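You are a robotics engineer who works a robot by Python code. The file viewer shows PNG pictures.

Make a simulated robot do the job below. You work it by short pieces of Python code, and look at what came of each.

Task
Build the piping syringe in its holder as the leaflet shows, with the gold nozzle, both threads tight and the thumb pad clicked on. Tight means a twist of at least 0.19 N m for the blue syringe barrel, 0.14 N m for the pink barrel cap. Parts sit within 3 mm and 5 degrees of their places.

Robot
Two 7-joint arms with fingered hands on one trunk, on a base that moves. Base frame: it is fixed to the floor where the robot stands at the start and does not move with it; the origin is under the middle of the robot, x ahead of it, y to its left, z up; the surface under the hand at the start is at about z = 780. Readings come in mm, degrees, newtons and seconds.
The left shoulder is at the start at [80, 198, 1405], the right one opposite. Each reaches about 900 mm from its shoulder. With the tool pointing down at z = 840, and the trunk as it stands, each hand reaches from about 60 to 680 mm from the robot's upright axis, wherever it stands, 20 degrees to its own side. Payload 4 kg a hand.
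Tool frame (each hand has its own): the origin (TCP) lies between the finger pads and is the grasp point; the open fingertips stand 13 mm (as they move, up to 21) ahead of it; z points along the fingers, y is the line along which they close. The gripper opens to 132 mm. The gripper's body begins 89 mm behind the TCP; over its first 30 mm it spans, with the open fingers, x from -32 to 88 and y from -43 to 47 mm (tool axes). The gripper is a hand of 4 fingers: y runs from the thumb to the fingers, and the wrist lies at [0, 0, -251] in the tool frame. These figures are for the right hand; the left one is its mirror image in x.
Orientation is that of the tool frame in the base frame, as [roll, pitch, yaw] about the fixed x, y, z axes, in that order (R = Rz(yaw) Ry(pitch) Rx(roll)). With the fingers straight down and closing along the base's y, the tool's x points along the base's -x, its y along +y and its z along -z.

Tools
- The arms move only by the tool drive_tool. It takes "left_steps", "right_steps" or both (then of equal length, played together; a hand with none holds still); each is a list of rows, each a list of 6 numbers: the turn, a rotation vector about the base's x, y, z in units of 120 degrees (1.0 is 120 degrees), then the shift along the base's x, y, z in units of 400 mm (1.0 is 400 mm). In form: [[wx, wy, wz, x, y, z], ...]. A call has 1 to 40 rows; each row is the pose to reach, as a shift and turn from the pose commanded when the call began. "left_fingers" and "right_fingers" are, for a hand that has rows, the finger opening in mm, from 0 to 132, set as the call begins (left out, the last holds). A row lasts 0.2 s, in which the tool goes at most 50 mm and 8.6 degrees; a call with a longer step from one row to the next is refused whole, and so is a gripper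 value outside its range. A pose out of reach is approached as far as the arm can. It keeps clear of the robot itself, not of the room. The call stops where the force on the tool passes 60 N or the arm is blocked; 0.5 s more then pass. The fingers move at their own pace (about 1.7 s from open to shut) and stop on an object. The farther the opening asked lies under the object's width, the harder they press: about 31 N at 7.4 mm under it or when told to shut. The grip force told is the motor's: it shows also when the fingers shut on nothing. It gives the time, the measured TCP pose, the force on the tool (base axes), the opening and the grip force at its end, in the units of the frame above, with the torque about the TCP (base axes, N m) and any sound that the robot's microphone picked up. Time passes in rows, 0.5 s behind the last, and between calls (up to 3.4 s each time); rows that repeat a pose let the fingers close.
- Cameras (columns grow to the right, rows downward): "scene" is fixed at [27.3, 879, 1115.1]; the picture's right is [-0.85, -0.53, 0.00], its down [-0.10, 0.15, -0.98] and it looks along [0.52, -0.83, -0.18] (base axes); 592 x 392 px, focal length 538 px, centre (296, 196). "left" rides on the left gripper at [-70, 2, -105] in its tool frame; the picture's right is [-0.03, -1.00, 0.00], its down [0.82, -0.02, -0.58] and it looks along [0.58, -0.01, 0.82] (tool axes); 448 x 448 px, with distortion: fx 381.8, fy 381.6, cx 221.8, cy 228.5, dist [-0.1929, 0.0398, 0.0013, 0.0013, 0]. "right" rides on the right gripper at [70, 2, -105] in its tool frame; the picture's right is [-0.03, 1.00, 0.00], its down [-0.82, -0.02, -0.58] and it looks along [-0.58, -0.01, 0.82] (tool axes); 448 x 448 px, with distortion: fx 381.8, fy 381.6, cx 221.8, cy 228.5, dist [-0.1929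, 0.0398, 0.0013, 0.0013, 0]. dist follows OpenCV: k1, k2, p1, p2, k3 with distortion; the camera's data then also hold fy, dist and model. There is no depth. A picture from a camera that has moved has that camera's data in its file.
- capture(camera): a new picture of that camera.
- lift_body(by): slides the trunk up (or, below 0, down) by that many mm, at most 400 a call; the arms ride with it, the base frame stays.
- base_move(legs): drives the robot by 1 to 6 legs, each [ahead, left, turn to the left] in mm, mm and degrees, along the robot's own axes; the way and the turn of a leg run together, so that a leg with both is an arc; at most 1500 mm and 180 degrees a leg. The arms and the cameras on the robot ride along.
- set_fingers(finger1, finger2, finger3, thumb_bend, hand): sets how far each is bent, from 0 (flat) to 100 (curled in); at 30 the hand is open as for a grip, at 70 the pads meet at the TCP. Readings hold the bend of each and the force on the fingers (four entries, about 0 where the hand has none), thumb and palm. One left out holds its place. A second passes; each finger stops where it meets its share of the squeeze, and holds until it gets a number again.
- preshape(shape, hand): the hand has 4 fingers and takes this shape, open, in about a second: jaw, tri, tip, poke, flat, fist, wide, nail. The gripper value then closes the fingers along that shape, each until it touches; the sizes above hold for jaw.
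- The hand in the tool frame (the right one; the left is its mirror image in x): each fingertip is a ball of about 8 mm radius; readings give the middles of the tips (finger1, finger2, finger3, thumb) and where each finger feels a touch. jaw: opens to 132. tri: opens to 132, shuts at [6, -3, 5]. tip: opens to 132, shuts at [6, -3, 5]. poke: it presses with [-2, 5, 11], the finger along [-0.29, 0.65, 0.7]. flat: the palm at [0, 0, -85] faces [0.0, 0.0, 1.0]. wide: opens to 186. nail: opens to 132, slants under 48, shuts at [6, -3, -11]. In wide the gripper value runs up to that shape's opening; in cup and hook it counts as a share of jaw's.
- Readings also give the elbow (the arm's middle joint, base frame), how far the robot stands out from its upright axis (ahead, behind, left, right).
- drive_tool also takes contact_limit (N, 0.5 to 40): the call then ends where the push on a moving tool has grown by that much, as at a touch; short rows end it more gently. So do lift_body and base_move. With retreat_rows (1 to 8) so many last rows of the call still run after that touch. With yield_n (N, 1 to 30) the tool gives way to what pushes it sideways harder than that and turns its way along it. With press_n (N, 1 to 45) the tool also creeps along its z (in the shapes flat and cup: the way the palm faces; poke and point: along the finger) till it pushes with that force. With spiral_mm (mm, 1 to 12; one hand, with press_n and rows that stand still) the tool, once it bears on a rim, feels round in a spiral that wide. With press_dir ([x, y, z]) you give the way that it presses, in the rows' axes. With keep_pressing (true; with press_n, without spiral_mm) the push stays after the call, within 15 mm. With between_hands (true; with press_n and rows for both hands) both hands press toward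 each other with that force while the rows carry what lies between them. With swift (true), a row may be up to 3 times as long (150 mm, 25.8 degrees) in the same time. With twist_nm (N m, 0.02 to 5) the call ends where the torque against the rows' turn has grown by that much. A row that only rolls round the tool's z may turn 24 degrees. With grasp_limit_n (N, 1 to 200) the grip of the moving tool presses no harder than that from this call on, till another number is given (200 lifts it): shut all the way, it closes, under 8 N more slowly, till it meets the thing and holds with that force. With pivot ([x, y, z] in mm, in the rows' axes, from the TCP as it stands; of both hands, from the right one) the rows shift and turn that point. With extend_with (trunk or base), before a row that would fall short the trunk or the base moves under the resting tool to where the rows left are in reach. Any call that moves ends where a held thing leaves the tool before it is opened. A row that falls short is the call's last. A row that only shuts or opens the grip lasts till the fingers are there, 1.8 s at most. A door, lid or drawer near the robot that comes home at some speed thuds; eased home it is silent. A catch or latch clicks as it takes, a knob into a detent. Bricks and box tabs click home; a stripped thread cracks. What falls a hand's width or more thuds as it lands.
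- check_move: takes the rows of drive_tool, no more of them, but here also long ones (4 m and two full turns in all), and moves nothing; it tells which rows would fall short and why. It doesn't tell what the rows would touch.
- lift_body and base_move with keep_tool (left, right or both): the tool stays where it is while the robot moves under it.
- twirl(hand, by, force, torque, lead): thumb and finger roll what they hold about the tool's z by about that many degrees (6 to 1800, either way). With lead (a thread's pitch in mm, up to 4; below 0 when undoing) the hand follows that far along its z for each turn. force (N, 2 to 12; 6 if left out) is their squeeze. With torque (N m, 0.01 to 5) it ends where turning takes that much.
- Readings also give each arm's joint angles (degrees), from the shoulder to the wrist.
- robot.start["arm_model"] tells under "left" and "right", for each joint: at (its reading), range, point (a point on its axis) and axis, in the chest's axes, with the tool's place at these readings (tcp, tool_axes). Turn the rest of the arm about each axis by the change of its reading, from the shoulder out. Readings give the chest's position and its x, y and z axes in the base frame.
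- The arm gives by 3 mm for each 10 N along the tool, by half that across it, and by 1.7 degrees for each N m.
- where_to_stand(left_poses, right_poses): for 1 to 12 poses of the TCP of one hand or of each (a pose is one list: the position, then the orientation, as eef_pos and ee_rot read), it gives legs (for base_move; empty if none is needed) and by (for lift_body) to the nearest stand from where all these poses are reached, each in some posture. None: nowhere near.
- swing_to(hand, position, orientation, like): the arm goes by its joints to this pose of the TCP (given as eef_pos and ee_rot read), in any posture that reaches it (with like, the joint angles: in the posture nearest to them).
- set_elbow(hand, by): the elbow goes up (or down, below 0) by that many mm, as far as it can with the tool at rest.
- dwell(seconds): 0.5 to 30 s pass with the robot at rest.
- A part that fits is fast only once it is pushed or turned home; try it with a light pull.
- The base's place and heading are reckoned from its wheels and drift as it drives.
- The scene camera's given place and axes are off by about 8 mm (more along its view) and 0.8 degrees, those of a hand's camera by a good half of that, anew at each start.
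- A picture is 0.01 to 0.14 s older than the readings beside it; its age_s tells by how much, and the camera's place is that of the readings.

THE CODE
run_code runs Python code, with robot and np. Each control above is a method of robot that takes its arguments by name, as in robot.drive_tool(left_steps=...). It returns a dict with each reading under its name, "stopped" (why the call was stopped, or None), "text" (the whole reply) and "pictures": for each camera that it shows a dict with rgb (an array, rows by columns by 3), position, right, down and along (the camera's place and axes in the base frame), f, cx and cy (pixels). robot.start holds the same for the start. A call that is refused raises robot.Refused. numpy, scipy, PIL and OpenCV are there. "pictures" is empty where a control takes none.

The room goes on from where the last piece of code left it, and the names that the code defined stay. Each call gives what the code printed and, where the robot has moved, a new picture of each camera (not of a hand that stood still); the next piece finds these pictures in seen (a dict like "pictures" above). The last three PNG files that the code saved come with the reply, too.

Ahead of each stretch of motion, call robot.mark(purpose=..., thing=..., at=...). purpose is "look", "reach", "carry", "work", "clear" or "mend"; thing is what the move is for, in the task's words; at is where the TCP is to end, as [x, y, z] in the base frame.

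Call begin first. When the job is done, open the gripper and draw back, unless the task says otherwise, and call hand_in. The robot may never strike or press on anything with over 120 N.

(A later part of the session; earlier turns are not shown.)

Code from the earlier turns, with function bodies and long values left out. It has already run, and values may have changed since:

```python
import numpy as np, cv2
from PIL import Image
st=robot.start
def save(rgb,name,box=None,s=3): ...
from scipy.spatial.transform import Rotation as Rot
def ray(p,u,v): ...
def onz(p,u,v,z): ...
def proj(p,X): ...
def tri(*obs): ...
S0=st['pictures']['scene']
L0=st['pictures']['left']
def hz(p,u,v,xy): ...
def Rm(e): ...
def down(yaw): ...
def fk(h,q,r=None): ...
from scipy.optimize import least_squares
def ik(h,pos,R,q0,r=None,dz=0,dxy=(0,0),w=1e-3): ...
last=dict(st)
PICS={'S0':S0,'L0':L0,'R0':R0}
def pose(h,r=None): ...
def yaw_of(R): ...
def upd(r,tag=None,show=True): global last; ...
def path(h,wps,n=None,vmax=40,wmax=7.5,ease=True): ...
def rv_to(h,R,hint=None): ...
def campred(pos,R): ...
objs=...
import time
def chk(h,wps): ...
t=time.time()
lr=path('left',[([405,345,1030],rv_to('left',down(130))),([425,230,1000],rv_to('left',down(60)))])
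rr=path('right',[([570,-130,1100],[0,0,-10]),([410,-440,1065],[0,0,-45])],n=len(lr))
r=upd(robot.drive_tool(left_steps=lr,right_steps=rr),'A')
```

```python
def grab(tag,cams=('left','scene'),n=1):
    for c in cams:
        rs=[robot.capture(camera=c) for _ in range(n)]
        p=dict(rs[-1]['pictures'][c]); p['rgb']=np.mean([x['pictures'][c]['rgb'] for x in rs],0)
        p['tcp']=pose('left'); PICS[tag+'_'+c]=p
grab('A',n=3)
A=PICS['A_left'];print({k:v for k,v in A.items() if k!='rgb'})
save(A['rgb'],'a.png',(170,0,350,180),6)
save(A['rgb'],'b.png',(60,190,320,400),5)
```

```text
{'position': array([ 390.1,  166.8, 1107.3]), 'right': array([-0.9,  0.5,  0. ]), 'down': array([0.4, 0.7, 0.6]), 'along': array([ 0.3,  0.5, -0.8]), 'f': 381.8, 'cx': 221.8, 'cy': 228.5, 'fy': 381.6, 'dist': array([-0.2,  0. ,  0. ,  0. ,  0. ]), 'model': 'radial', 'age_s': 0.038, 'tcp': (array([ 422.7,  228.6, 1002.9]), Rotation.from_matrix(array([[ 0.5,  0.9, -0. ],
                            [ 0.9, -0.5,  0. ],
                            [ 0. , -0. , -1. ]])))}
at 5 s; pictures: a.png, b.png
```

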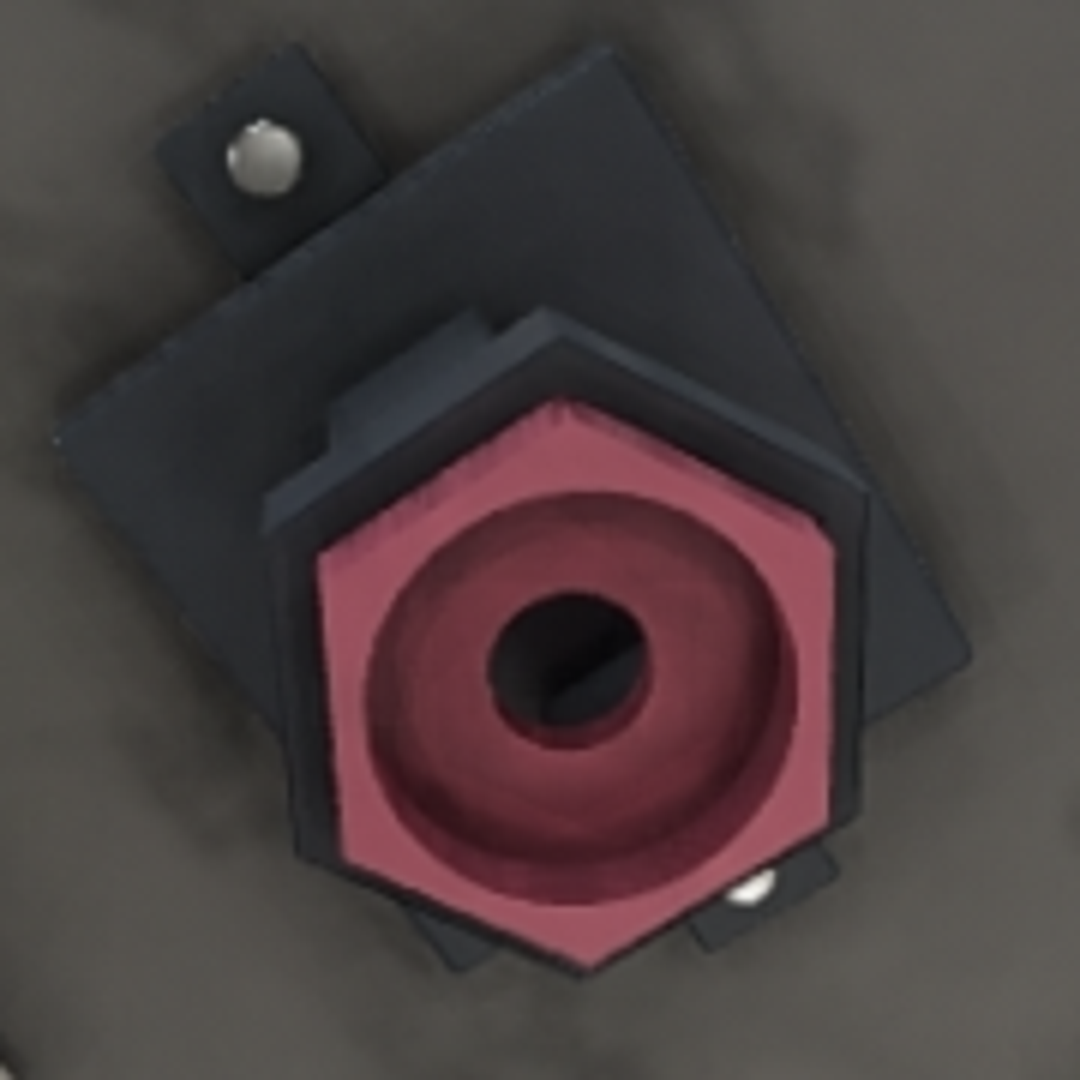

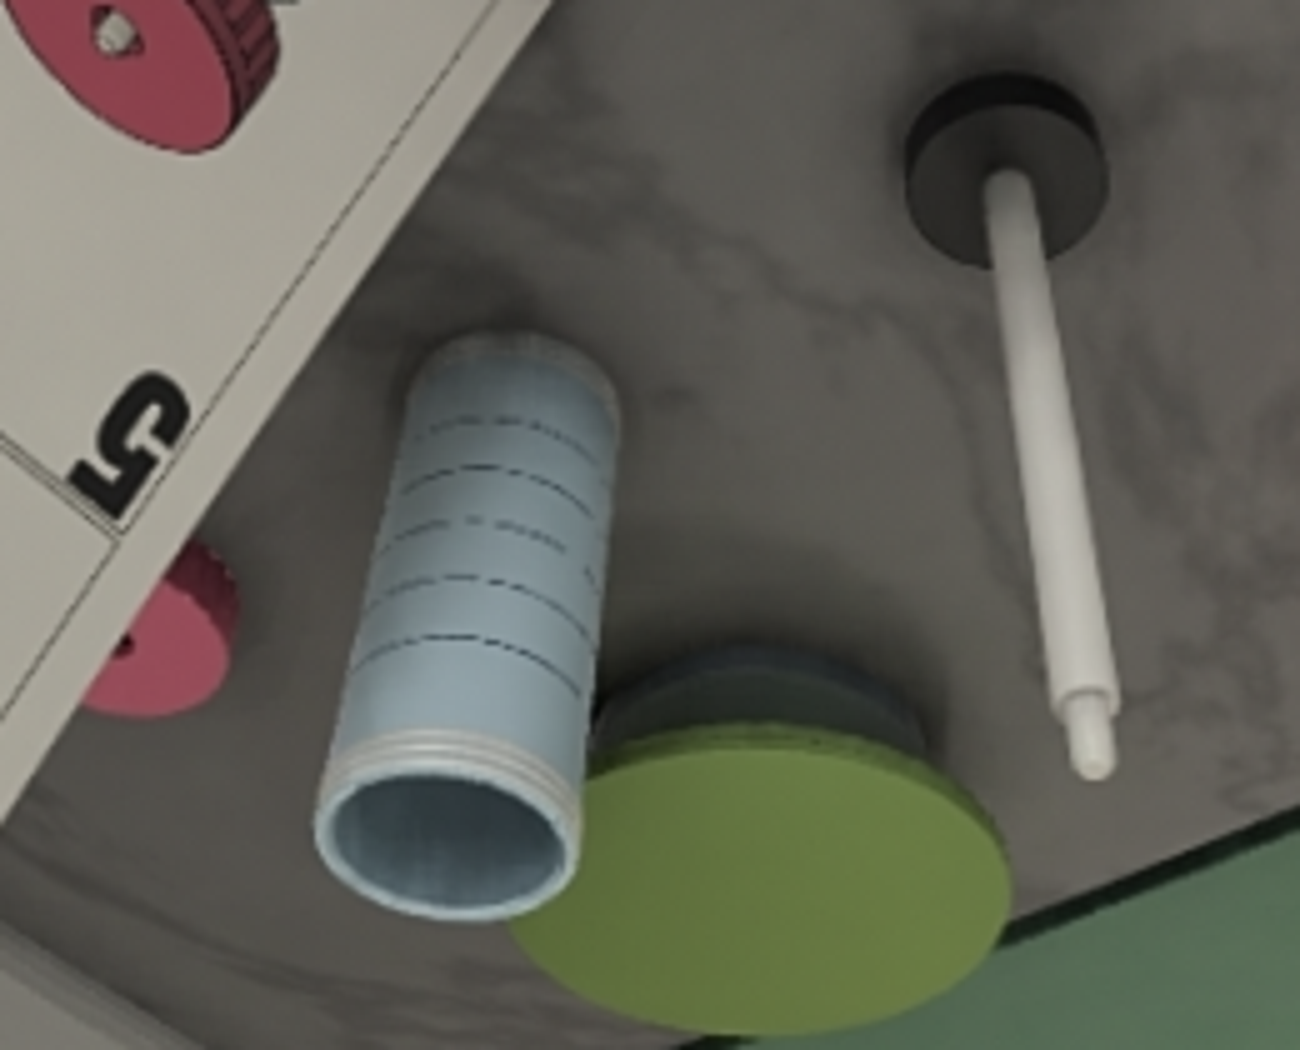

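```python
from scipy.ndimage import map_coordinates, gaussian_filter
from PIL import ImageDraw
PICS['L0']['tcp']=pose('left',st); PICS['S0']['tcp']=pose('left',st)
PAR={'camL':np.zeros(6),'camS':np.zeros(6)}
PRI={'camL':(np.zeros(6),np.array([4,4,5,.45,.45,.45])),'camS':(np.zeros(6),np.array([8,8,14,.8,.8,.8]))}
def cam(tag,P=None):
    P=P or PAR; p=dict(PICS[tag]); e=P['camL'] if 'dist' in p else P['camS']
    M=np.stack([p['right'],p['down'],p['along']],1); u,_,vt=np.linalg.svd(M); M=u@vt
    pos=np.array(p['position'])+M@e[:3]; M=M@Rot.from_rotvec(np.radians(e[3:])).as_matrix()
    if 'dist' in p and 'j_'+tag in P: pos=pos+P['j_'+tag]
    if 'dist' not in p and p.get('stand') and 'b_'+p['stand'] in P: pass
    p['position']=pos;p['right'],p['down'],p['along']=M.T; return p
def rays(p,uv):
    uv=np.atleast_2d(np.array(uv,float))
    if 'dist' in p:
        K=np.array([[p['f'],0,p['cx']],[0,p['fy'],p['cy']],[0,0,1]])
        xy=cv2.undistortPointsIter(uv[:,None,:],K,np.array(p['dist'],float),None,None,(3,30,1e-9))[:,0]
    else: xy=(uv-[p['cx'],p['cy']])/p['f']
    return xy[:,:1]*p['right']+xy[:,1:]*p['down']+p['along']
def onzs(p,uv,z):
    d=rays(p,uv); return p['position']+d*((z-p['position'][2])/d[:,2])[:,None]
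OBS=[]  # functions P -> residuals
def addpt(tag,fn,uv,s=.6):
    f=(lambda P:P[fn]) if isinstance(fn,str) else fn
    OBS.append((tag,str(fn)[:12],lambda P:(proj(cam(tag,P),f(P))-np.array(uv))/s))
def circ(c,r,th,ax=None):
    pts=np.stack([np.cos(th),np.sin(th),0*th],1)*r
    if ax is not None: pts=pts@ax.T
    return np.array(c)+pts
def edges(tag,c,r,th=None,w=3,sign=0,ax=None,minG=4,ch=None):
    p=cam(tag); th=np.radians(np.arange(0,360,6)) if th is None else np.radians(th)
    a=proj(p,circ(c,r,th,ax)); t=proj(p,circ(c,r,th+1e-3,ax))-a; n=np.stack([t[:,1],-t[:,0]],1); n/=np.linalg.norm(n,axis=1)[:,None]
    n*=np.sign(((a-proj(p,c))*n).sum(1))[:,None]
    im=np.asarray(p['rgb'],float); s=np.arange(-w-1,w+1.01,.1); out=[];T=[]
    for ai,ni,ti in zip(a,n,th):
        q=ai+s[:,None]*ni
        if q.min()<1 or q[:,0].max()>im.shape[1]-1 or q[:,1].max()>im.shape[0]-1: continue
        tt=np.array([-ni[1],ni[0]])
        v=np.mean([np.stack([map_coordinates(im[...,k],[q[:,1]-.5+o*tt[1],q[:,0]-.5+o*tt[0]],order=1) for k in range(3)],1) for o in (-.7,0,.7)],0)
        g=gaussian_filter(v,(5,0),order=(1,0))*10
        g=np.linalg.norm(g,axis=1) if sign==0 else sign*(g@(np.ones(3)/1.73 if ch is None else np.array(ch,float)))
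        g[:10]=0;g[-10:]=0;i=g.argmax()
        if g[i]>minG and 10<i<len(s)-11: out.append(q[i]);T.append(ti)
    return np.array(out)
def cres(p,c,r,uv,ax=None):
    d=rays(p,uv); M=np.eye(3) if ax is None else ax
    o=(p['position']-np.array(c))@M; d=d@M; X=o+d*(-o[2]/d[:,2])[:,None]; th=np.arctan2(X[:,1],X[:,0])
    a=proj(p,circ(c,r,th,ax)); t=proj(p,circ(c,r,th+1e-3,ax))-a; n=np.stack([t[:,1],-t[:,0]],1); n/=np.linalg.norm(n,axis=1)[:,None]
    return ((uv-a)*n).sum(1)
def addcirc(tag,name,fn,uv,s=.35):
    uv=np.array(uv,float); k=np.sqrt(max(1,len(uv)/12))
    OBS.append((tag,name,lambda P:cres(cam(tag,P),*fn(P),uv)/s/k))
def solve(free=None,verbose=True):
    keys=free or list(PAR); sz=[len(PAR[k]) for k in keys]; ix=np.r_[0,np.cumsum(sz)]
    def un(x): return {**PAR,**{k:x[ix[i]:ix[i+1]] for i,k in enumerate(keys)}}
    def f(x):
        P=un(x); return np.concatenate([o[2](P) for o in OBS]+[(P[k]-m)/s for k,(m,s) in PRI.items()])
    s=least_squares(f,np.concatenate([PAR[k] for k in keys]).astype(float),loss='soft_l1',f_scale=1.5,x_scale='jac',max_nfev=40)
    PAR.update(un(s.x)); sd=np.sqrt(np.abs(np.diag(np.linalg.pinv(s.jac.T@s.jac))))
    if verbose:
        for i,k in enumerate(keys): print(k,np.array2string(PAR[k],precision=2),'+-',np.array2string(sd[ix[i]:ix[i+1]],precision=1))
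        print([(o[0],o[1],round(float(np.linalg.norm(o[2](PAR))),1)) for o in OBS if np.linalg.norm(o[2](PAR))>3])
def view(tag,name,box=None,s=4,curves=(),pts=(),gain=1):
    p=PICS[tag]; box=box or (0,0,p['rgb'].shape[1],p['rgb'].shape[0])
    im=Image.fromarray(np.clip(np.asarray(p['rgb'],float)*gain,0,255).astype(np.uint8)).crop(box); im=im.resize((int(im.width*s),int(im.height*s)),Image.BICUBIC); d=ImageDraw.Draw(im)
    for cv in curves:
        q=(np.atleast_2d(proj(cam(tag),cv))-box[:2])*s
        for x,y in q: d.ellipse([x-1,y-1,x+1,y+1],fill=(0,255,0))
    for uv in pts:
        for x,y in (np.atleast_2d(uv)-box[:2])*s: d.ellipse([x-1.5,y-1.5,x+1.5,y+1.5],fill=(255,255,0))
    im.save(name)
TH=np.radians(np.arange(0,360,8))
Z=lambda ox,oy,s:(lambda x,y:(ox+x/s,oy+y/s))
a=Z(170,0,6);b=Z(60,190,5);l0=Z(270,0,6);sb=Z(230,220,6);sc=Z(0,210,5)
PAR.update(s1=np.array([410,190,785.]),s2=np.array([400,320,785.]),nut=np.array([408,258,860.,26,35,5]),pltop=np.array([470,380,940.]),plb=np.array([793.,21]),bar=np.array([600,390,900.,25,22]),leaf=np.array([530,290,780.]),c1=np.array([360,300,790.]),c2=np.array([370,200,790.]))
addpt('A_left','s1',a(264,157));addpt('S0','s1',sb(549,546),1.5)
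addpt('A_left','s2',a(748,880),1.5);addpt('S0','s2',sb(310,745));addpt('L0','s2',l0(224,28))
addpt('A_left','c1',a(973,655));addpt('S0','c1',sb(520,746));addpt('L0','c1',l0(316,308))
addpt('A_left','c2',a(612,58),1.5);addpt('S0','c2',sb(679,576));addpt('L0','c2',l0(891,298))
def hexc(k): return lambda P:P['nut'][:3]+P['nut'][4]*np.array([np.cos(np.radians(P['nut'][5]+60*k)),np.sin(np.radians(P['nut'][5]+60*k)),0])
print([proj(A,hexc(k)(PAR)) for k in range(6)],[proj(L0,hexc(k)(PAR)) for k in range(6)],[proj(S0,hexc(k)(PAR)) for k in range(6)])
print([a(*x) for x in [(565,424),(836,548),(830,822),(590,968),(343,858),(318,572)]])
```

```text
[array([219.2, 149.6]), array([262.7, 169.7]), array([305.7, 145.5]), array([308.2,  96.6]), array([261.8,  71.7]), array([215.9, 100.7])] [array([412.7, -37.3]), array([372.9, -15.6]), array([369.5,  30.8]), array([403.2,  53.7]), array([440.3,  33.6]), array([446.3, -11. ])] [array([280.5, 277.3]), array([281. , 285.6]), array([303.7, 289.6]), array([324.7, 284.8]), array([322.3, 276.6]), array([300.7, 273.1])]
[(264.1666666666667, 70.66666666666667), (309.33333333333337, 91.33333333333333), (308.33333333333337, 137.0), (268.3333333333333, 161.33333333333334), (227.16666666666666, 143.0), (223.0, 95.33333333333333)]
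at 5 s; pictures: none, as the robot has not moved
```

```python
for k,x in zip((4,3,2,1,0,5),[(565,424),(836,548),(830,822),(590,968),(343,858),(318,572)]): addpt('A_left',hexc(k),a(*x),1.5 if k in(4,5,3) else .6)
for k,x in zip((2,3,4),[(595,187),(785,303),(989,186)]): addpt('L0',hexc(k),l0(*x))
addpt('S0',hexc(2),sb(437,395),1)
addpt('A_left','pltop',b(1094,762));addpt('S0','pltop',sc(1050,138))
fpl=lambda P:(np.r_[P['pltop'][:2],P['plb'][0]],P['plb'][1])
addpt('A_left',lambda P:fpl(P)[0],b(1008,186),1);addpt('S0',lambda P:fpl(P)[0],sc(1065,678),1)
addpt('A_left',lambda P:P['bar'][:3],b(447,840),1);addpt('S0',lambda P:P['bar'][:3],sc(667,208),1)
addpt('A_left','leaf',(174.5,182.5),1.5);addpt('S0','leaf',sc(1108,553),1.5)
solve(['camL','camS','s1','s2','c1','c2','nut','pltop','plb','bar','leaf'])
n=PAR['nut']
view('A_left','a.png',(120,0,340,400),3,[circ(n[:3],n[3],TH),circ(*fpl(PAR),TH),circ(PAR['bar'][:3],25,TH),circ([*PAR['bar'][:2],780],25,TH),circ([*PAR['pltop'][:2],780],21,TH)])
view('S0','b.png',(40,220,340,392),4,[circ(n[:3],n[3],TH),circ(*fpl(PAR),TH),circ(PAR['bar'][:3],25,TH),circ([*PAR['bar'][:2],780],25,TH),circ([*PAR['pltop'][:2],780],21,TH)])
```

```text
camL [-0.16  1.86  0.41 -0.06 -0.04  0.16] +- [2.2 2.9 3.8 0.3 0.3 0.4]
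camS [ 2.81  3.14  4.88 -0.43 -0.02 -0.07] +- [ 5.4  6.3 11.6  0.5  0.4  0.4]
s1 [412.23 195.66 783.59] +- [1.7 1.7 8.6]
s2 [397.41 321.78 784.84] +- [1.3 1.1 7.7]
c1 [354.8  302.78 787.99] +- [0.6 0.6 7.6]
c2 [366.38 205.   789.15] +- [1.  1.5 8. ]
nut [404.83 259.   856.63  32.46  32.93   6.58] +- [1.3 0.7 6.6 0.  0.6 0.6]
pltop [461.67 384.42 935.84] +- [2.4 2.3 5.5]
plb [791.85  -2.51] +- [7.5 0. ]
bar [590.05 395.08 899.62  36.3   14.4 ] +- [4.8 3.  6.2 0.  0. ]
leaf [515.71 302.23 782.44] +- [3.7 2.  8.3]
[]
at 5 s; pictures: a.png, b.png
```

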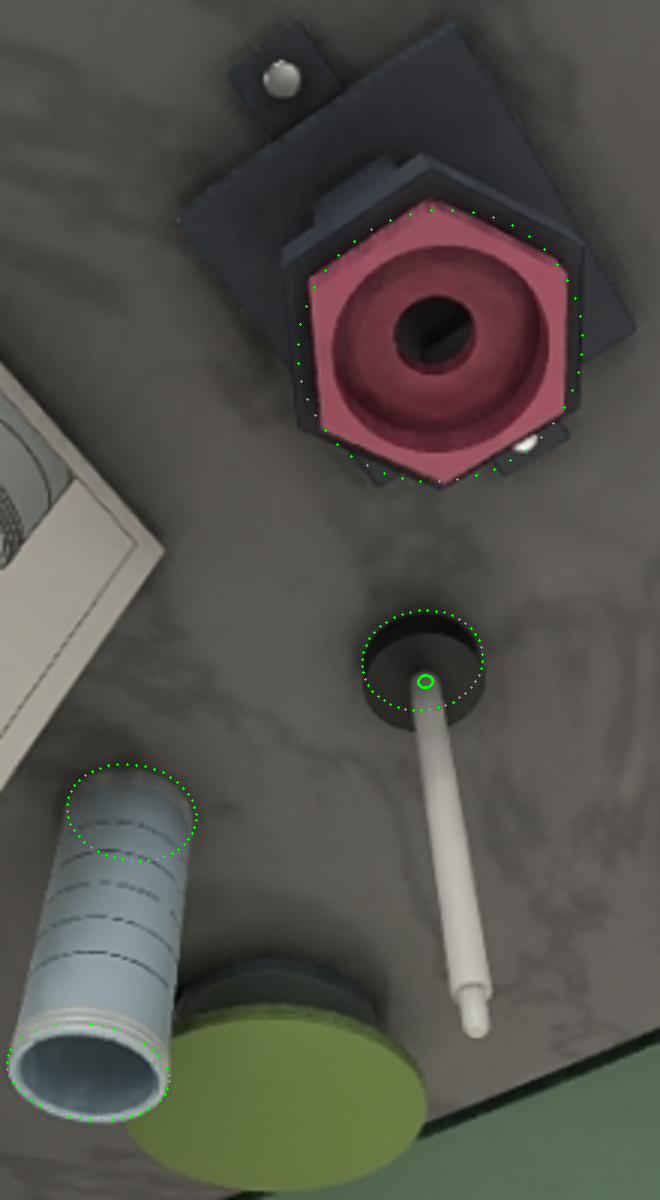

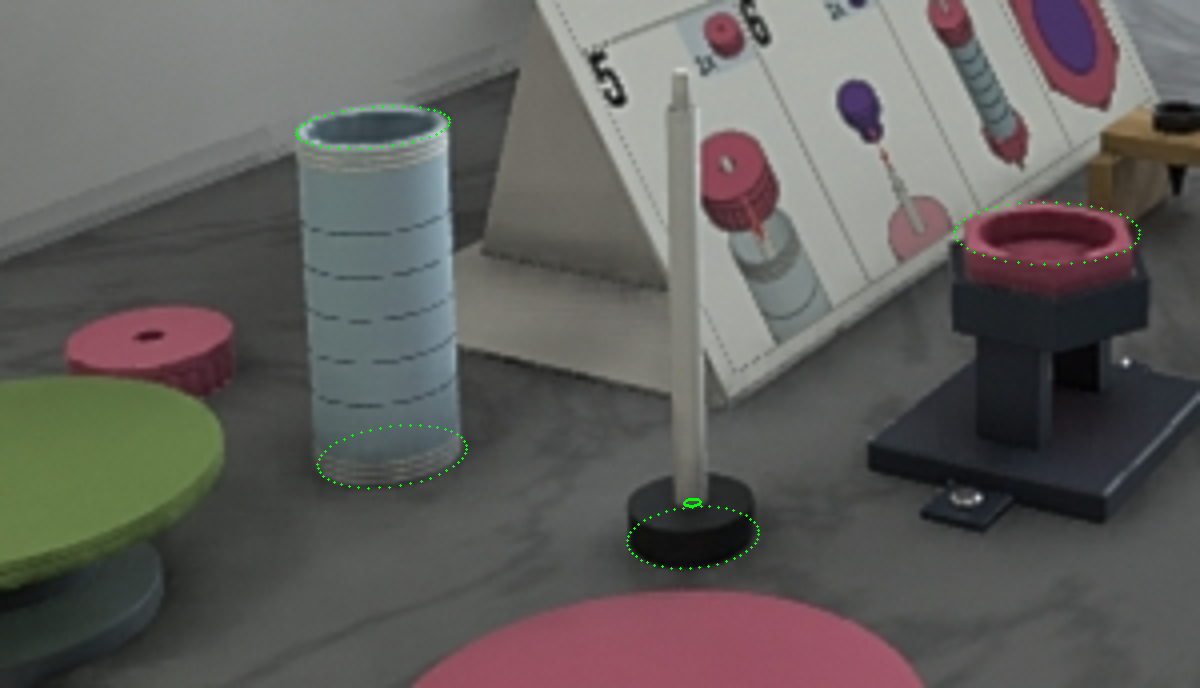

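```python
PAR['nut'][3]=24.3;PAR['plb'][1]=20.5;PAR['bar'][3:]=[24,21]
PAR['tz']=np.array([780.]);PRI['tz']=(np.array([780.]),np.array([2.]))
PAR['hole']=np.array([846.,9.5])
fnut=lambda P:(P['nut'][:3],P['nut'][3]); fhole=lambda P:(np.r_[P['nut'][:2],P['hole'][0]],P['hole'][1])
fbo=lambda P:(P['bar'][:3],P['bar'][3]); fbi=lambda P:(P['bar'][:3],P['bar'][4])
fbb=lambda P:(np.r_[P['bar'][:2],P['tz']],P['bar'][3]); fpb=lambda P:(np.r_[P['pltop'][:2],P['tz']],P['plb'][1])
E={}
def ae(tag,name,fn,th=None,s=.35,**k):
    e=edges(tag,*fn(PAR),th=th,**k); E.setdefault(tag,[]).append(e); print(tag,name,len(e))
    if len(e): addcirc(tag,name,fn,e,s)
ae('A_left','nutrim',fnut,sign=1,w=2.5);ae('L0','nutrim',fnut,sign=1,w=2.5);ae('S0','nutrim',fnut,sign=1,w=1.5)
ae('A_left','hole',fhole,sign=1,w=3,th=np.arange(160,350,10));ae('L0','hole',fhole,sign=1,w=3,th=np.arange(60,180,10))
ae('A_left','bari',fbi,sign=1,w=2);ae('S0','bari',fbi,sign=1,w=1.5)
ae('A_left','baro',fbo,sign=-1,w=2,th=np.arange(-40,130,8));ae('S0','baro',fbo,sign=-1,w=1.5,th=np.arange(-130,60,8))
ae('A_left','plb',fpb,sign=1,w=2,th=np.arange(180,330,8));ae('S0','plb',fpb,sign=1,w=2,th=np.arange(60,210,8))
ae('A_left','plt',fpl,sign=1,w=2,th=np.r_[-10:40:8,100:160:8]);ae('S0','plt',fpl,sign=1,w=2,th=np.r_[-120:-70:8,-10:40:8])
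solve()
def tipsW(r,h='left'):
    p,R=pose(h,r); return p+R.apply(np.array(r[h+'_fingertips']))
def ball(tag,c,r=8):
    o=cam(tag)['position'];d=c-o;d/=np.linalg.norm(d);u=np.cross(d,[0,.1,1]);u/=np.linalg.norm(u);return circ(c,r,TH,np.stack([u,np.cross(d,u),d],1))
view('A_left','a.png',None,2.5,[ball('A_left',c) for c in tipsW(last)],E['A_left'],gain=1.5)
view('A_scene','b.png',(240,100,380,210),8,[ball('A_scene',c) for c in tipsW(last)],gain=1.5)
view('S0','c.png',(200,90,350,180),8,[ball('S0',c) for c in tipsW(st)],gain=1.5)
S=cam('S0')
print('pad',onzs(S,sb(801,484),780),'rack',onzs(S,[sb(1005,440),sb(1072,372),sb(970,434)],780))
for z in (820,825,830,835): print('gold',onzs(S,[sb(785,185),sb(628,162),sb(950,208)],z))
print('cap',tri((S,*sc(387,469)),(cam('A_left'),*b(118,643))))
```

```text
A_left nutrim 60
L0 nutrim 35
S0 nutrim 53
A_left hole 19
L0 hole 11
A_left bari 60
S0 bari 60
A_left baro 22
S0 baro 24
A_left plb 19
S0 plb 19
A_left plt 15
S0 plt 14
camL [-0.42  2.63  1.44  0.08  0.11  0.13] +- [1.4 1.9 3.2 0.2 0.2 0.3]
camS [-0.18  2.86  3.63 -0.39  0.14 -0.49] +- [4.5 4.1 7.5 0.3 0.4 0.2]
s1 [411.98 196.09 784.89] +- [1.1 1.2 3.2]
s2 [397.23 321.48 785.31] +- [0.8 0.8 2.1]
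nut [404.74 259.24 857.31  24.63  32.8    6.74] +- [0.8 0.5 1.9 0.3 0.4 0.5]
pltop [461.61 384.96 935.47] +- [1.4 1.4 2.2]
plb [792.29  20.46] +- [1.9 0.3]
bar [589.91 396.2  899.24  24.71  20.96] +- [2.8 2.1 2.  0.3 0.2]
leaf [514.91 302.51 782.72] +- [2.4 1.9 2.9]
c1 [354.67 302.59 788.85] +- [0.5 0.5 2. ]
c2 [366.39 205.05 790.3 ] +- [0.8 1.1 2.2]
tz [780.02] +- [1.9]
hole [845.06   9.69] +- [1.9 0.2]
[('S0', 'nutrim', 3.1), ('A_left', 'bari', 3.3), ('S0', 'bari', 4.2), ('S0', 'baro', 4.6), ('S0', 'plb', 3.2)]
pad [[377.3 109.1 780. ]] rack [[343.1  46.8 780. ]
 [347.4 -17.8 780. ]
 [353.2  47.9 780. ]]
gold [[447.3 -25.3 820. ]
 [501.1 -20.6 820. ]
 [394.  -31.2 820. ]]
gold [[440.2  -9.9 825. ]
 [493.   -5.3 825. ]
 [387.7 -15.6 825. ]]
gold [[433.    5.6 830. ]
 [484.9  10.1 830. ]
 [381.4  -0.1 830. ]]
gold [[425.8  21.1 835. ]
 [476.8  25.5 835. ]
 [375.2  15.5 835. ]]
cap (array([712.9, 401.2, 798.1]), [0.5201198593160224, 0.5201198593159555])
at 5 s; pictures: a.png, b.png, c.png
```

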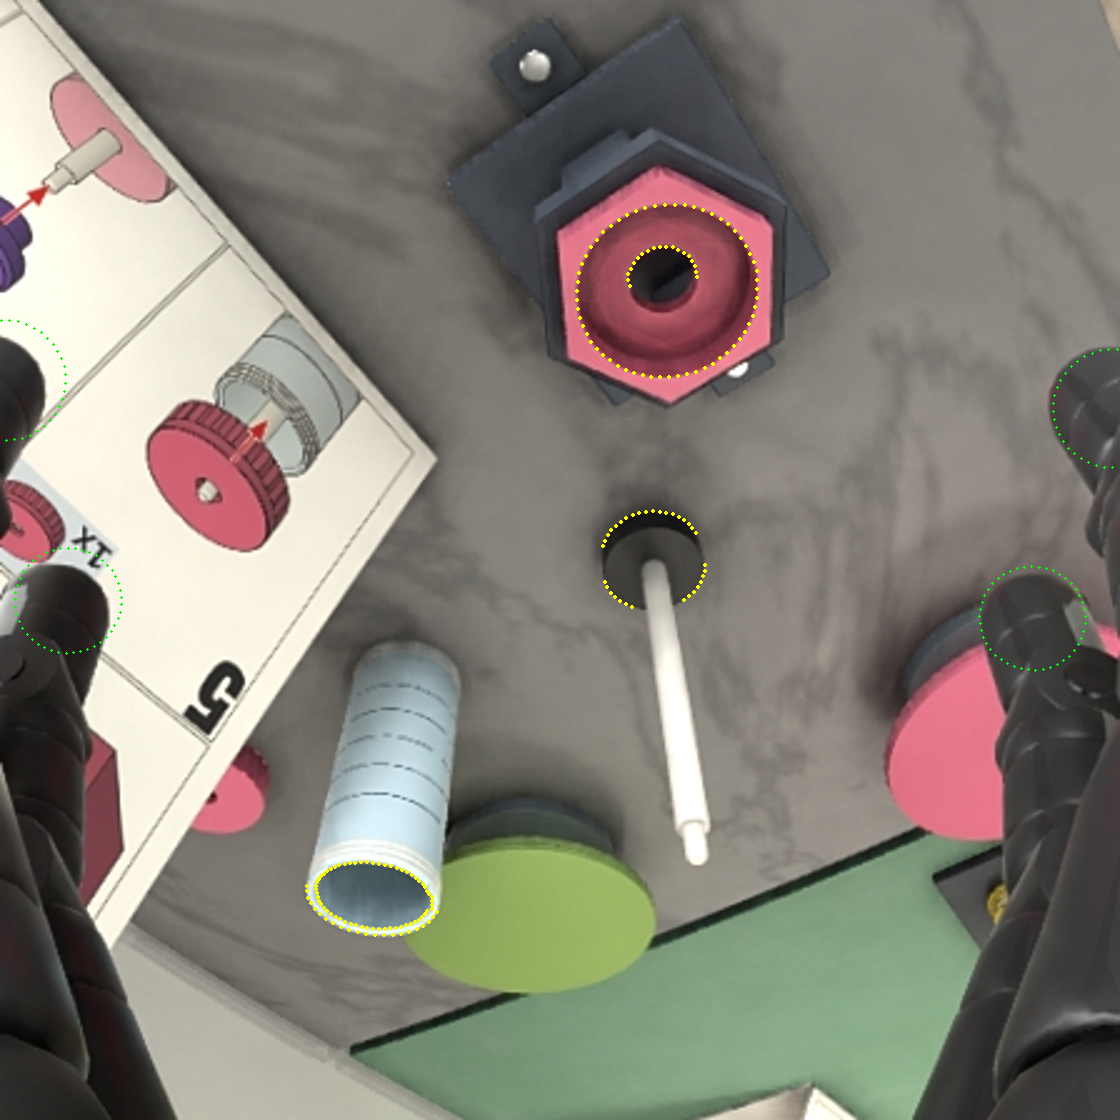

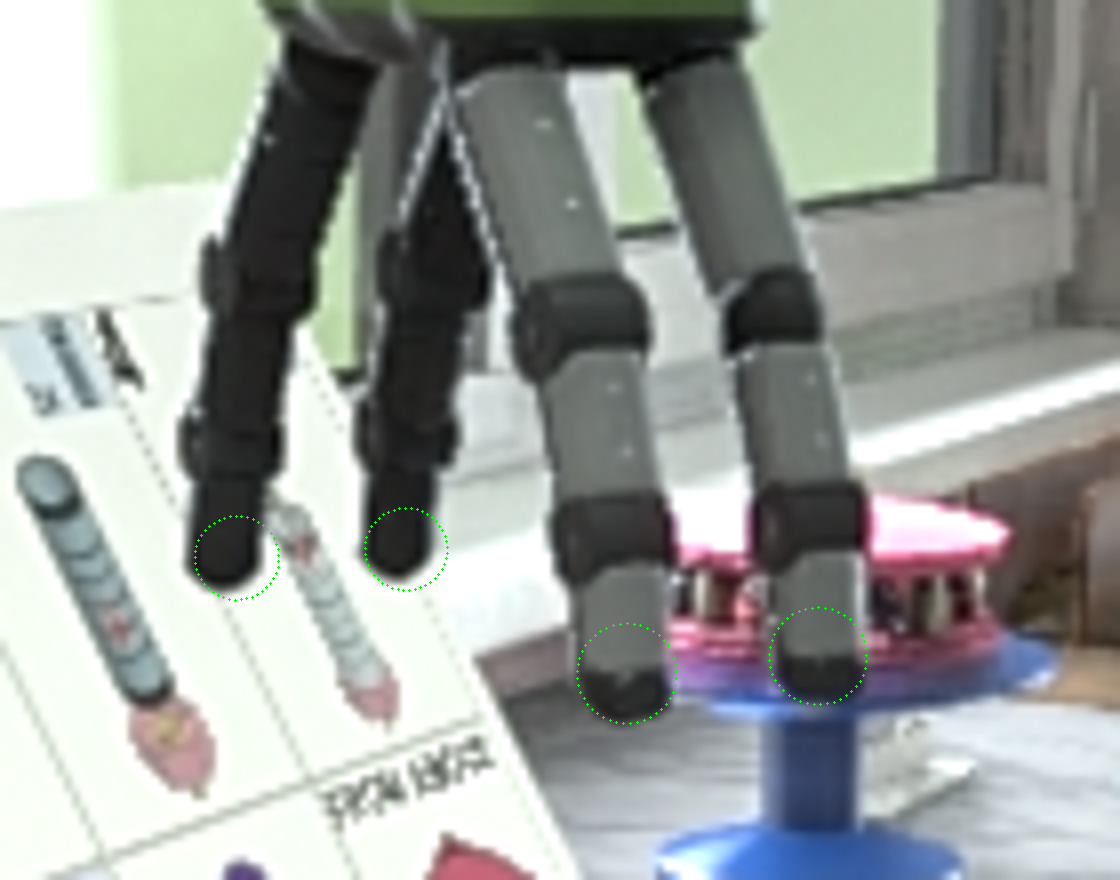

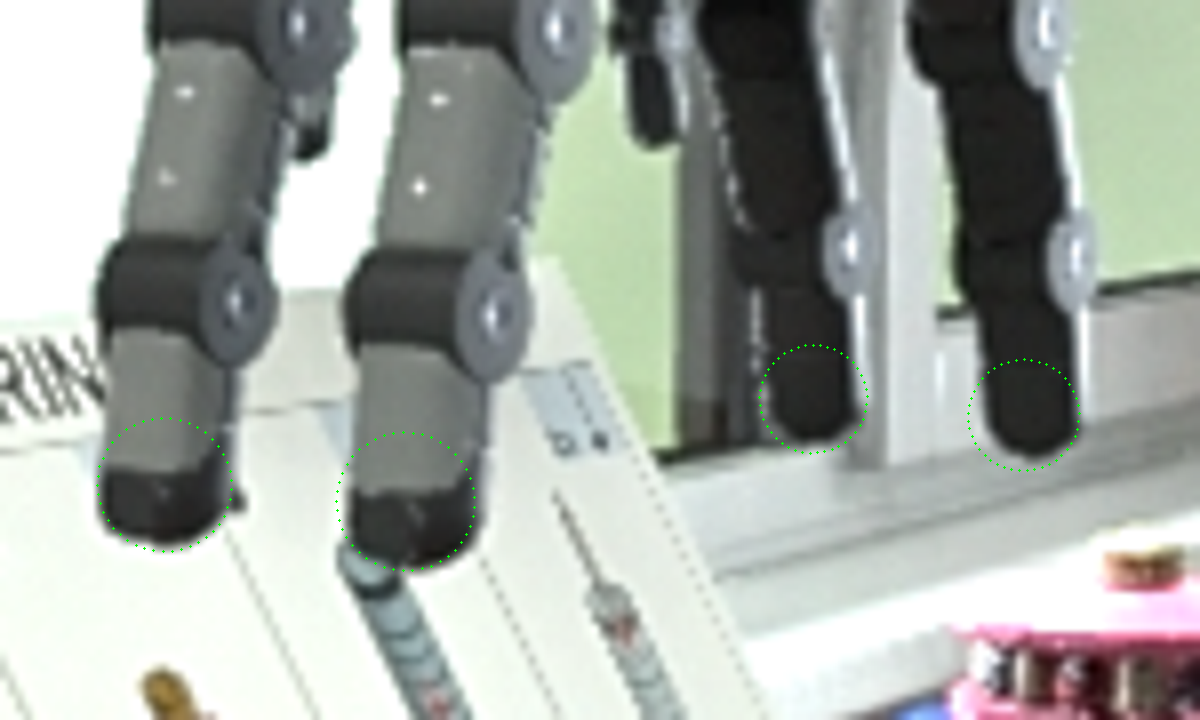

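```python
lr=path('left',[([422,120,975],rv_to('left',down(32))),([420,22,925],rv_to('left',down(6)))])
print(len(lr),robot.check_move(left_steps=lr)['text'].split('\n')[0])
r=upd(robot.drive_tool(left_steps=lr))
grab('B',n=3)
view('B_left','a.png',(100,0,448,300),3.5)
```

```text
10 every row is in reach
t 8.1 stopped None
 L [420.7, 22.3, 924.8] [-179.9, 0.1, 5.9] F [0.4, -0.5, 0.3] M [0.0, 0.03, 0.0] w 132.0 g 0.1
 q [-27.2, -23.7, 67.6, 56.4, 136.2, 125.0, 79.4] ff [0.0, 0.0, 0.1, 0.1, 0.0, 0.1] chest [3.0, -0.5, 1407.6]
at 8 s; pictures: scene, left, a.png
```

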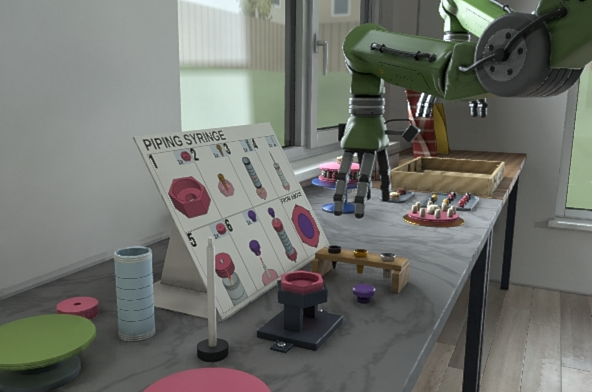

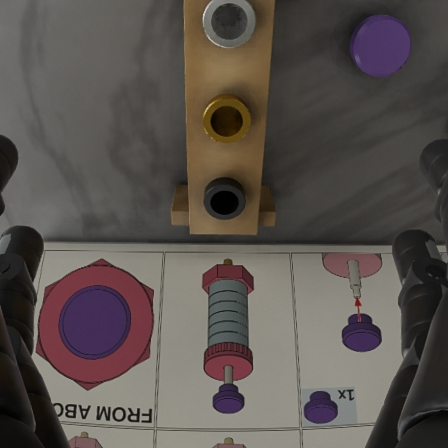

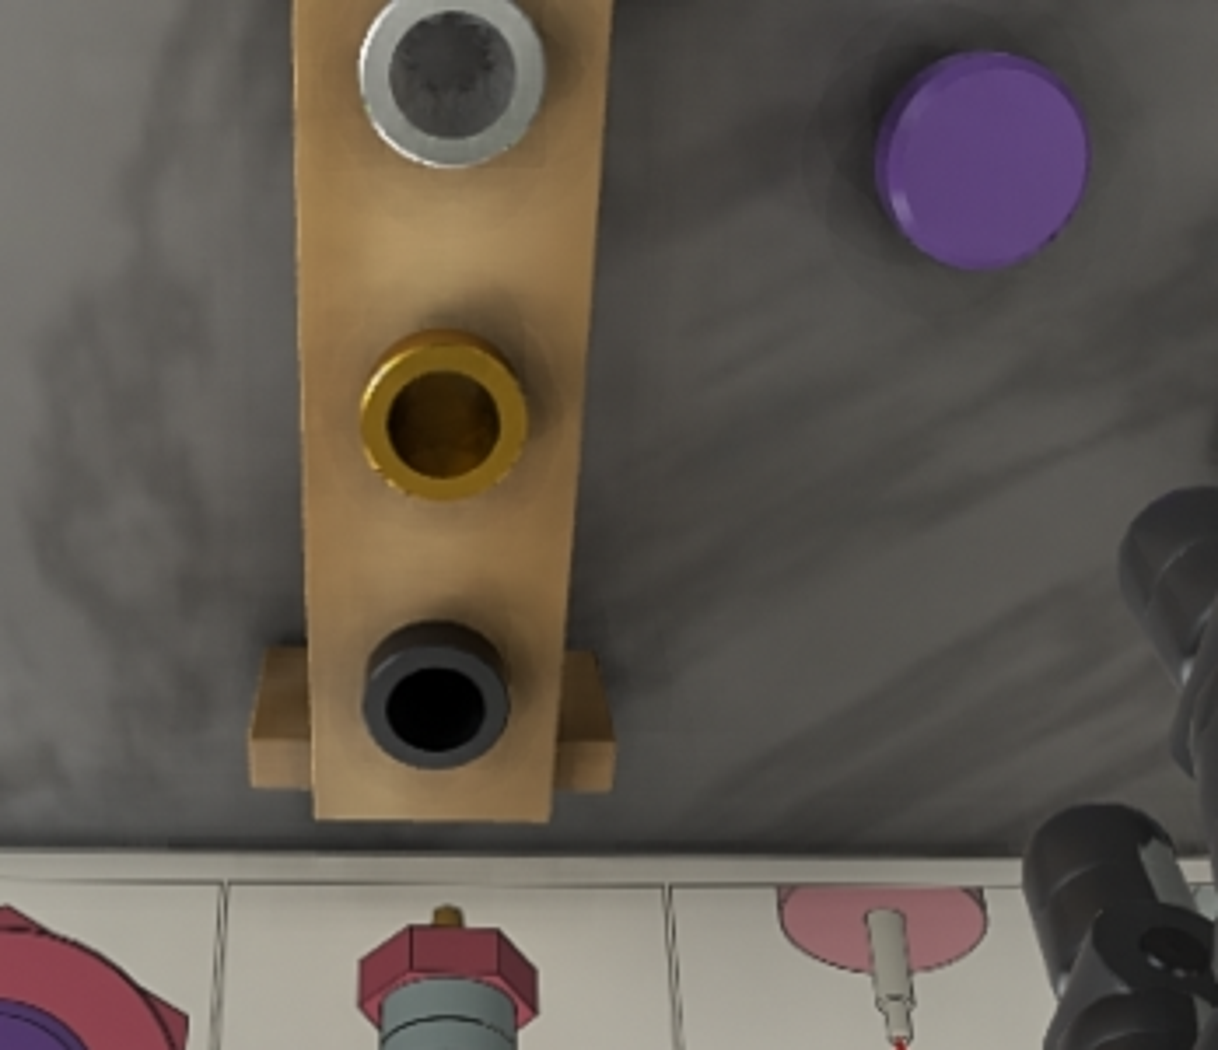

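```python
bb=Z(100,0,3.5)
B=cam('B_left');S=cam('S0')
g=tri((B,*bb(443,424)),(S,*sb(785,186)));k=tri((B,*bb(435,708)),(S,*sb(628,164)));pd=tri((B,*bb(984,165)),(S,*sb(805,412)));print(g,k,pd)
PAR['nz']=np.r_[g[0],13.,8.7];PAR['bk']=k[0];PAR['pad']=np.r_[pd[0],18.]
addpt('S0',lambda P:P['nz'][:3],sb(785,186),.8);addpt('S0','bk',sb(628,164),.8);addpt('B_left','bk',bb(435,708));addpt('S0',lambda P:P['pad'][:3],sb(805,412),.8)
ae('B_left','nzi',lambda P:(P['nz'][:3],P['nz'][4]),sign=1,w=2)
ae('B_left','nzo',lambda P:(P['nz'][:3],P['nz'][3]),sign=1,w=2,ch=[0,0,1],th=np.arange(-80,90,8))
ae('B_left','pad',lambda P:(P['pad'][:3],P['pad'][3]),sign=-1,w=2.5,ch=[0,-.7,.7],th=np.arange(-70,110,8))
solve()
nz=PAR['nz'];B=cam('B_left');S=cam('S0')
print('rack top corners',tri((B,*bb(549,823)),(S,*sb(513,205))),tri((B,*bb(315,820)),(S,*sb(571,160))))
print('black flange bottom',hz(B,*bb(437,621),PAR['bk']-[13,1.3,0]),'gold',hz(B,*bb(443,328),nz[:3]-[13,1.3,0]))
print('tip',hz(S,*sb(780,320),nz),'flange bottom',hz(S,*sb(785,226),nz[:3]+[-5,12,0]))
print('pad bottom',hz(S,*sb(801,499),PAR['pad'][:3]+[-4,9,0]))
view('B_scene','a.png',(305,235,415,310),10,[circ(nz[:3],nz[3],TH[::2]),circ(nz[:3]-[0,0,8],nz[3],TH[::2])])
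save(np.rot90(PICS['B_left']['rgb'],2),'b.png',(30,0,430,220),3.5)
```

```text
(array([422.8,  25.7, 836. ]), [0.8396473598389065, 0.8396473598386722]) (array([472.9,  31.1, 835.8]), [0.9853032056259663, 0.9853032056260698]) (array([375. , 111. , 801.5]), [0.9377985570127289, 0.9377985570128341])
B_left nzi 60
B_left nzo 5
B_left pad 23
camL [ 0.15  2.34  1.1   0.09 -0.08  0.35] +- [1.4 1.8 3.2 0.2 0.2 0.3]
camS [-4.75  2.02  3.3  -0.44  0.52 -0.47] +- [3.2 4.  7.4 0.3 0.3 0.2]
s1 [411.52 195.72 784.79] +- [1.1 1.2 3.2]
s2 [397.38 321.19 785.26] +- [0.8 0.8 2.1]
nut [404.56 258.92 857.36  24.62  32.8    6.45] +- [0.7 0.5 1.9 0.3 0.4 0.5]
pltop [462.11 384.37 935.52] +- [1.4 1.4 2.2]
plb [792.24  20.47] +- [1.9 0.3]
bar [590.44 395.   899.27  24.71  20.96] +- [2.7 2.  2.  0.3 0.2]
leaf [514.97 301.62 782.67] +- [2.4 1.8 2.9]
c1 [354.72 302.52 788.81] +- [0.5 0.5 2. ]
c2 [365.91 204.87 790.2 ] +- [0.8 1.1 2.2]
tz [779.98] +- [1.9]
hole [845.11   9.69] +- [1.9 0.2]
nz [421.62  25.62 836.32  12.51   8.48] +- [0.9 1.  2.8 0.2 0.1]
bk [471.27  30.65 835.99] +- [1.5 1.1 2.8]
pad [373.08 111.27 801.73  18.76] +- [0.5 0.6 2.4 0.3]
[('S0', 'nutrim', 3.0), ('A_left', 'bari', 3.3), ('S0', 'bari', 4.2), ('S0', 'baro', 4.5), ('S0', 'plb', 3.2), ('B_left', 'pad', 4.2)]
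rack top corners (array([498.6,  55.8, 825.8]), [1.0333646195444801, 1.0333646195445891]) (array([502.1,  12.1, 828.4]), [0.44383564934241154, 0.44383564934264835])
black flange bottom [458.3  29.4 829.2] gold [408.7  23.9 829.2]
tip [421.7  25.7 794.4] flange bottom [415.8  37.3 827.9]
pad bottom [370.4 120.9 780.9]
at 8 s; pictures: a.png, b.png
```

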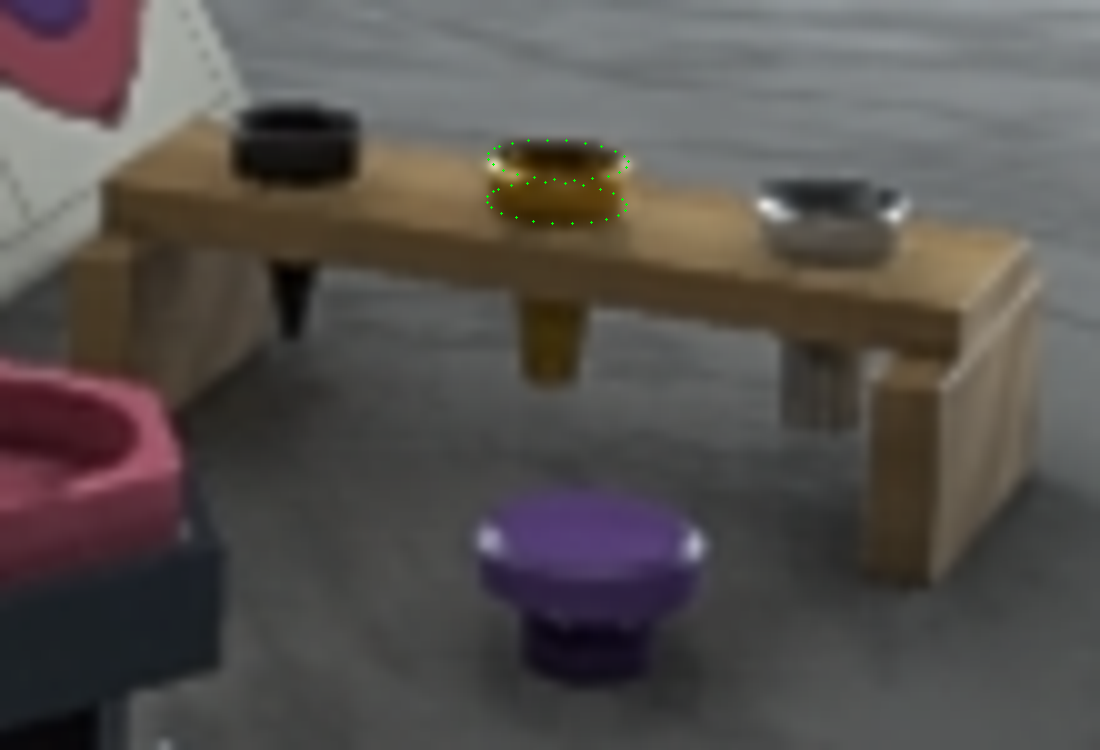

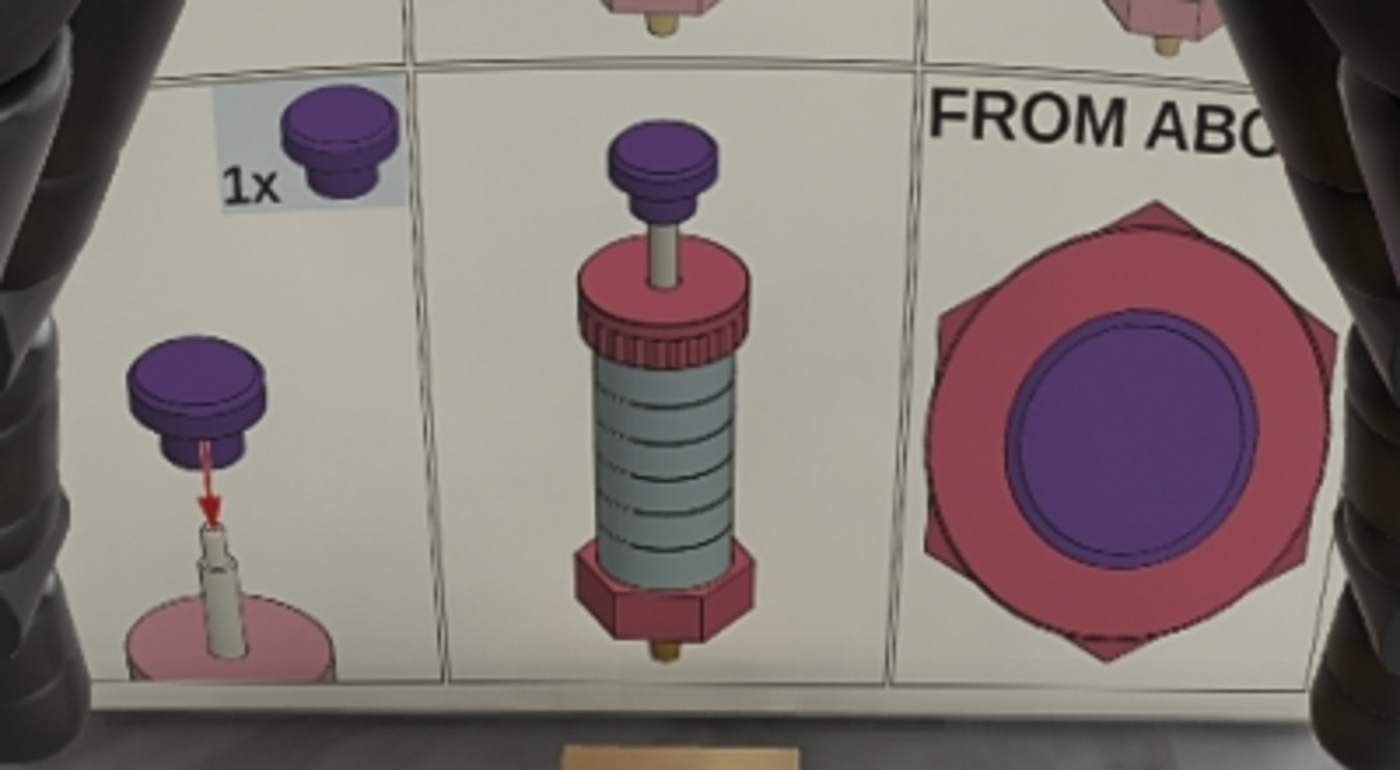

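```python
r=upd(robot.preshape(shape='nail',hand='left'));print(r['left_fingertips'],r['left_bend'])
lr=path('left',[([424,24,872],rv_to('left',down(6)))],vmax=12)
r=upd(robot.drive_tool(left_steps=lr,left_fingers=37));print(r['left_fingertips'],r['left_bend'])
grab('C',n=3)
nz=PAR['nz']
view('C_left','a.png',None,2.5,[ball('C_left',c) for c in tipsW(last)]+[circ(nz[:3],nz[4],TH)],gain=1.4)
view('C_scene','b.png',(305,170,415,310),7,[ball('C_scene',c) for c in tipsW(last)],gain=1.4)
```

```text
t 8.9 stopped None
 L [420.7, 22.2, 924.7] [-179.9, 0.1, 5.9] F [-0.9, 0.4, -0.3] M [0.01, -0.03, 0.01] w 132.0 g 0.1
 q [-27.2, -23.7, 67.6, 56.4, 136.1, 125.0, 79.4] ff [0.0, 0.0, 0.1, 0.0, 0.0, 0.0] chest [1.8, -1.8, 1407.1]
[[-18.3, 74.3, 5.4], [18.0, 74.4, 5.1], [18.2, -73.4, 5.3], [-17.9, -74.0, 4.8]] [30.0, 30.0, 30.0, 30.0]
t 10.8 stopped None
 L [424.5, 23.4, 871.3] [179.9, 0.1, 6.1] F [-0.9, 0.1, 0.0] M [-0.01, -0.01, 0.0] w 47.5 g 11.6
 q [-26.6, -19.6, 58.0, 55.5, 142.2, 114.8, 84.7] ff [0.0, 0.1, 0.1, 0.1, 0.0, 0.0] chest [1.8, -1.8, 1407.1]
[[-18.2, 28.3, -10.7], [17.6, 28.1, -11.8], [18.0, -28.6, -11.2], [-17.8, -29.0, -10.5]] [62.0, 62.0, 62.0, 40.0]
at 11 s; pictures: scene, left, a.png, b.png
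```

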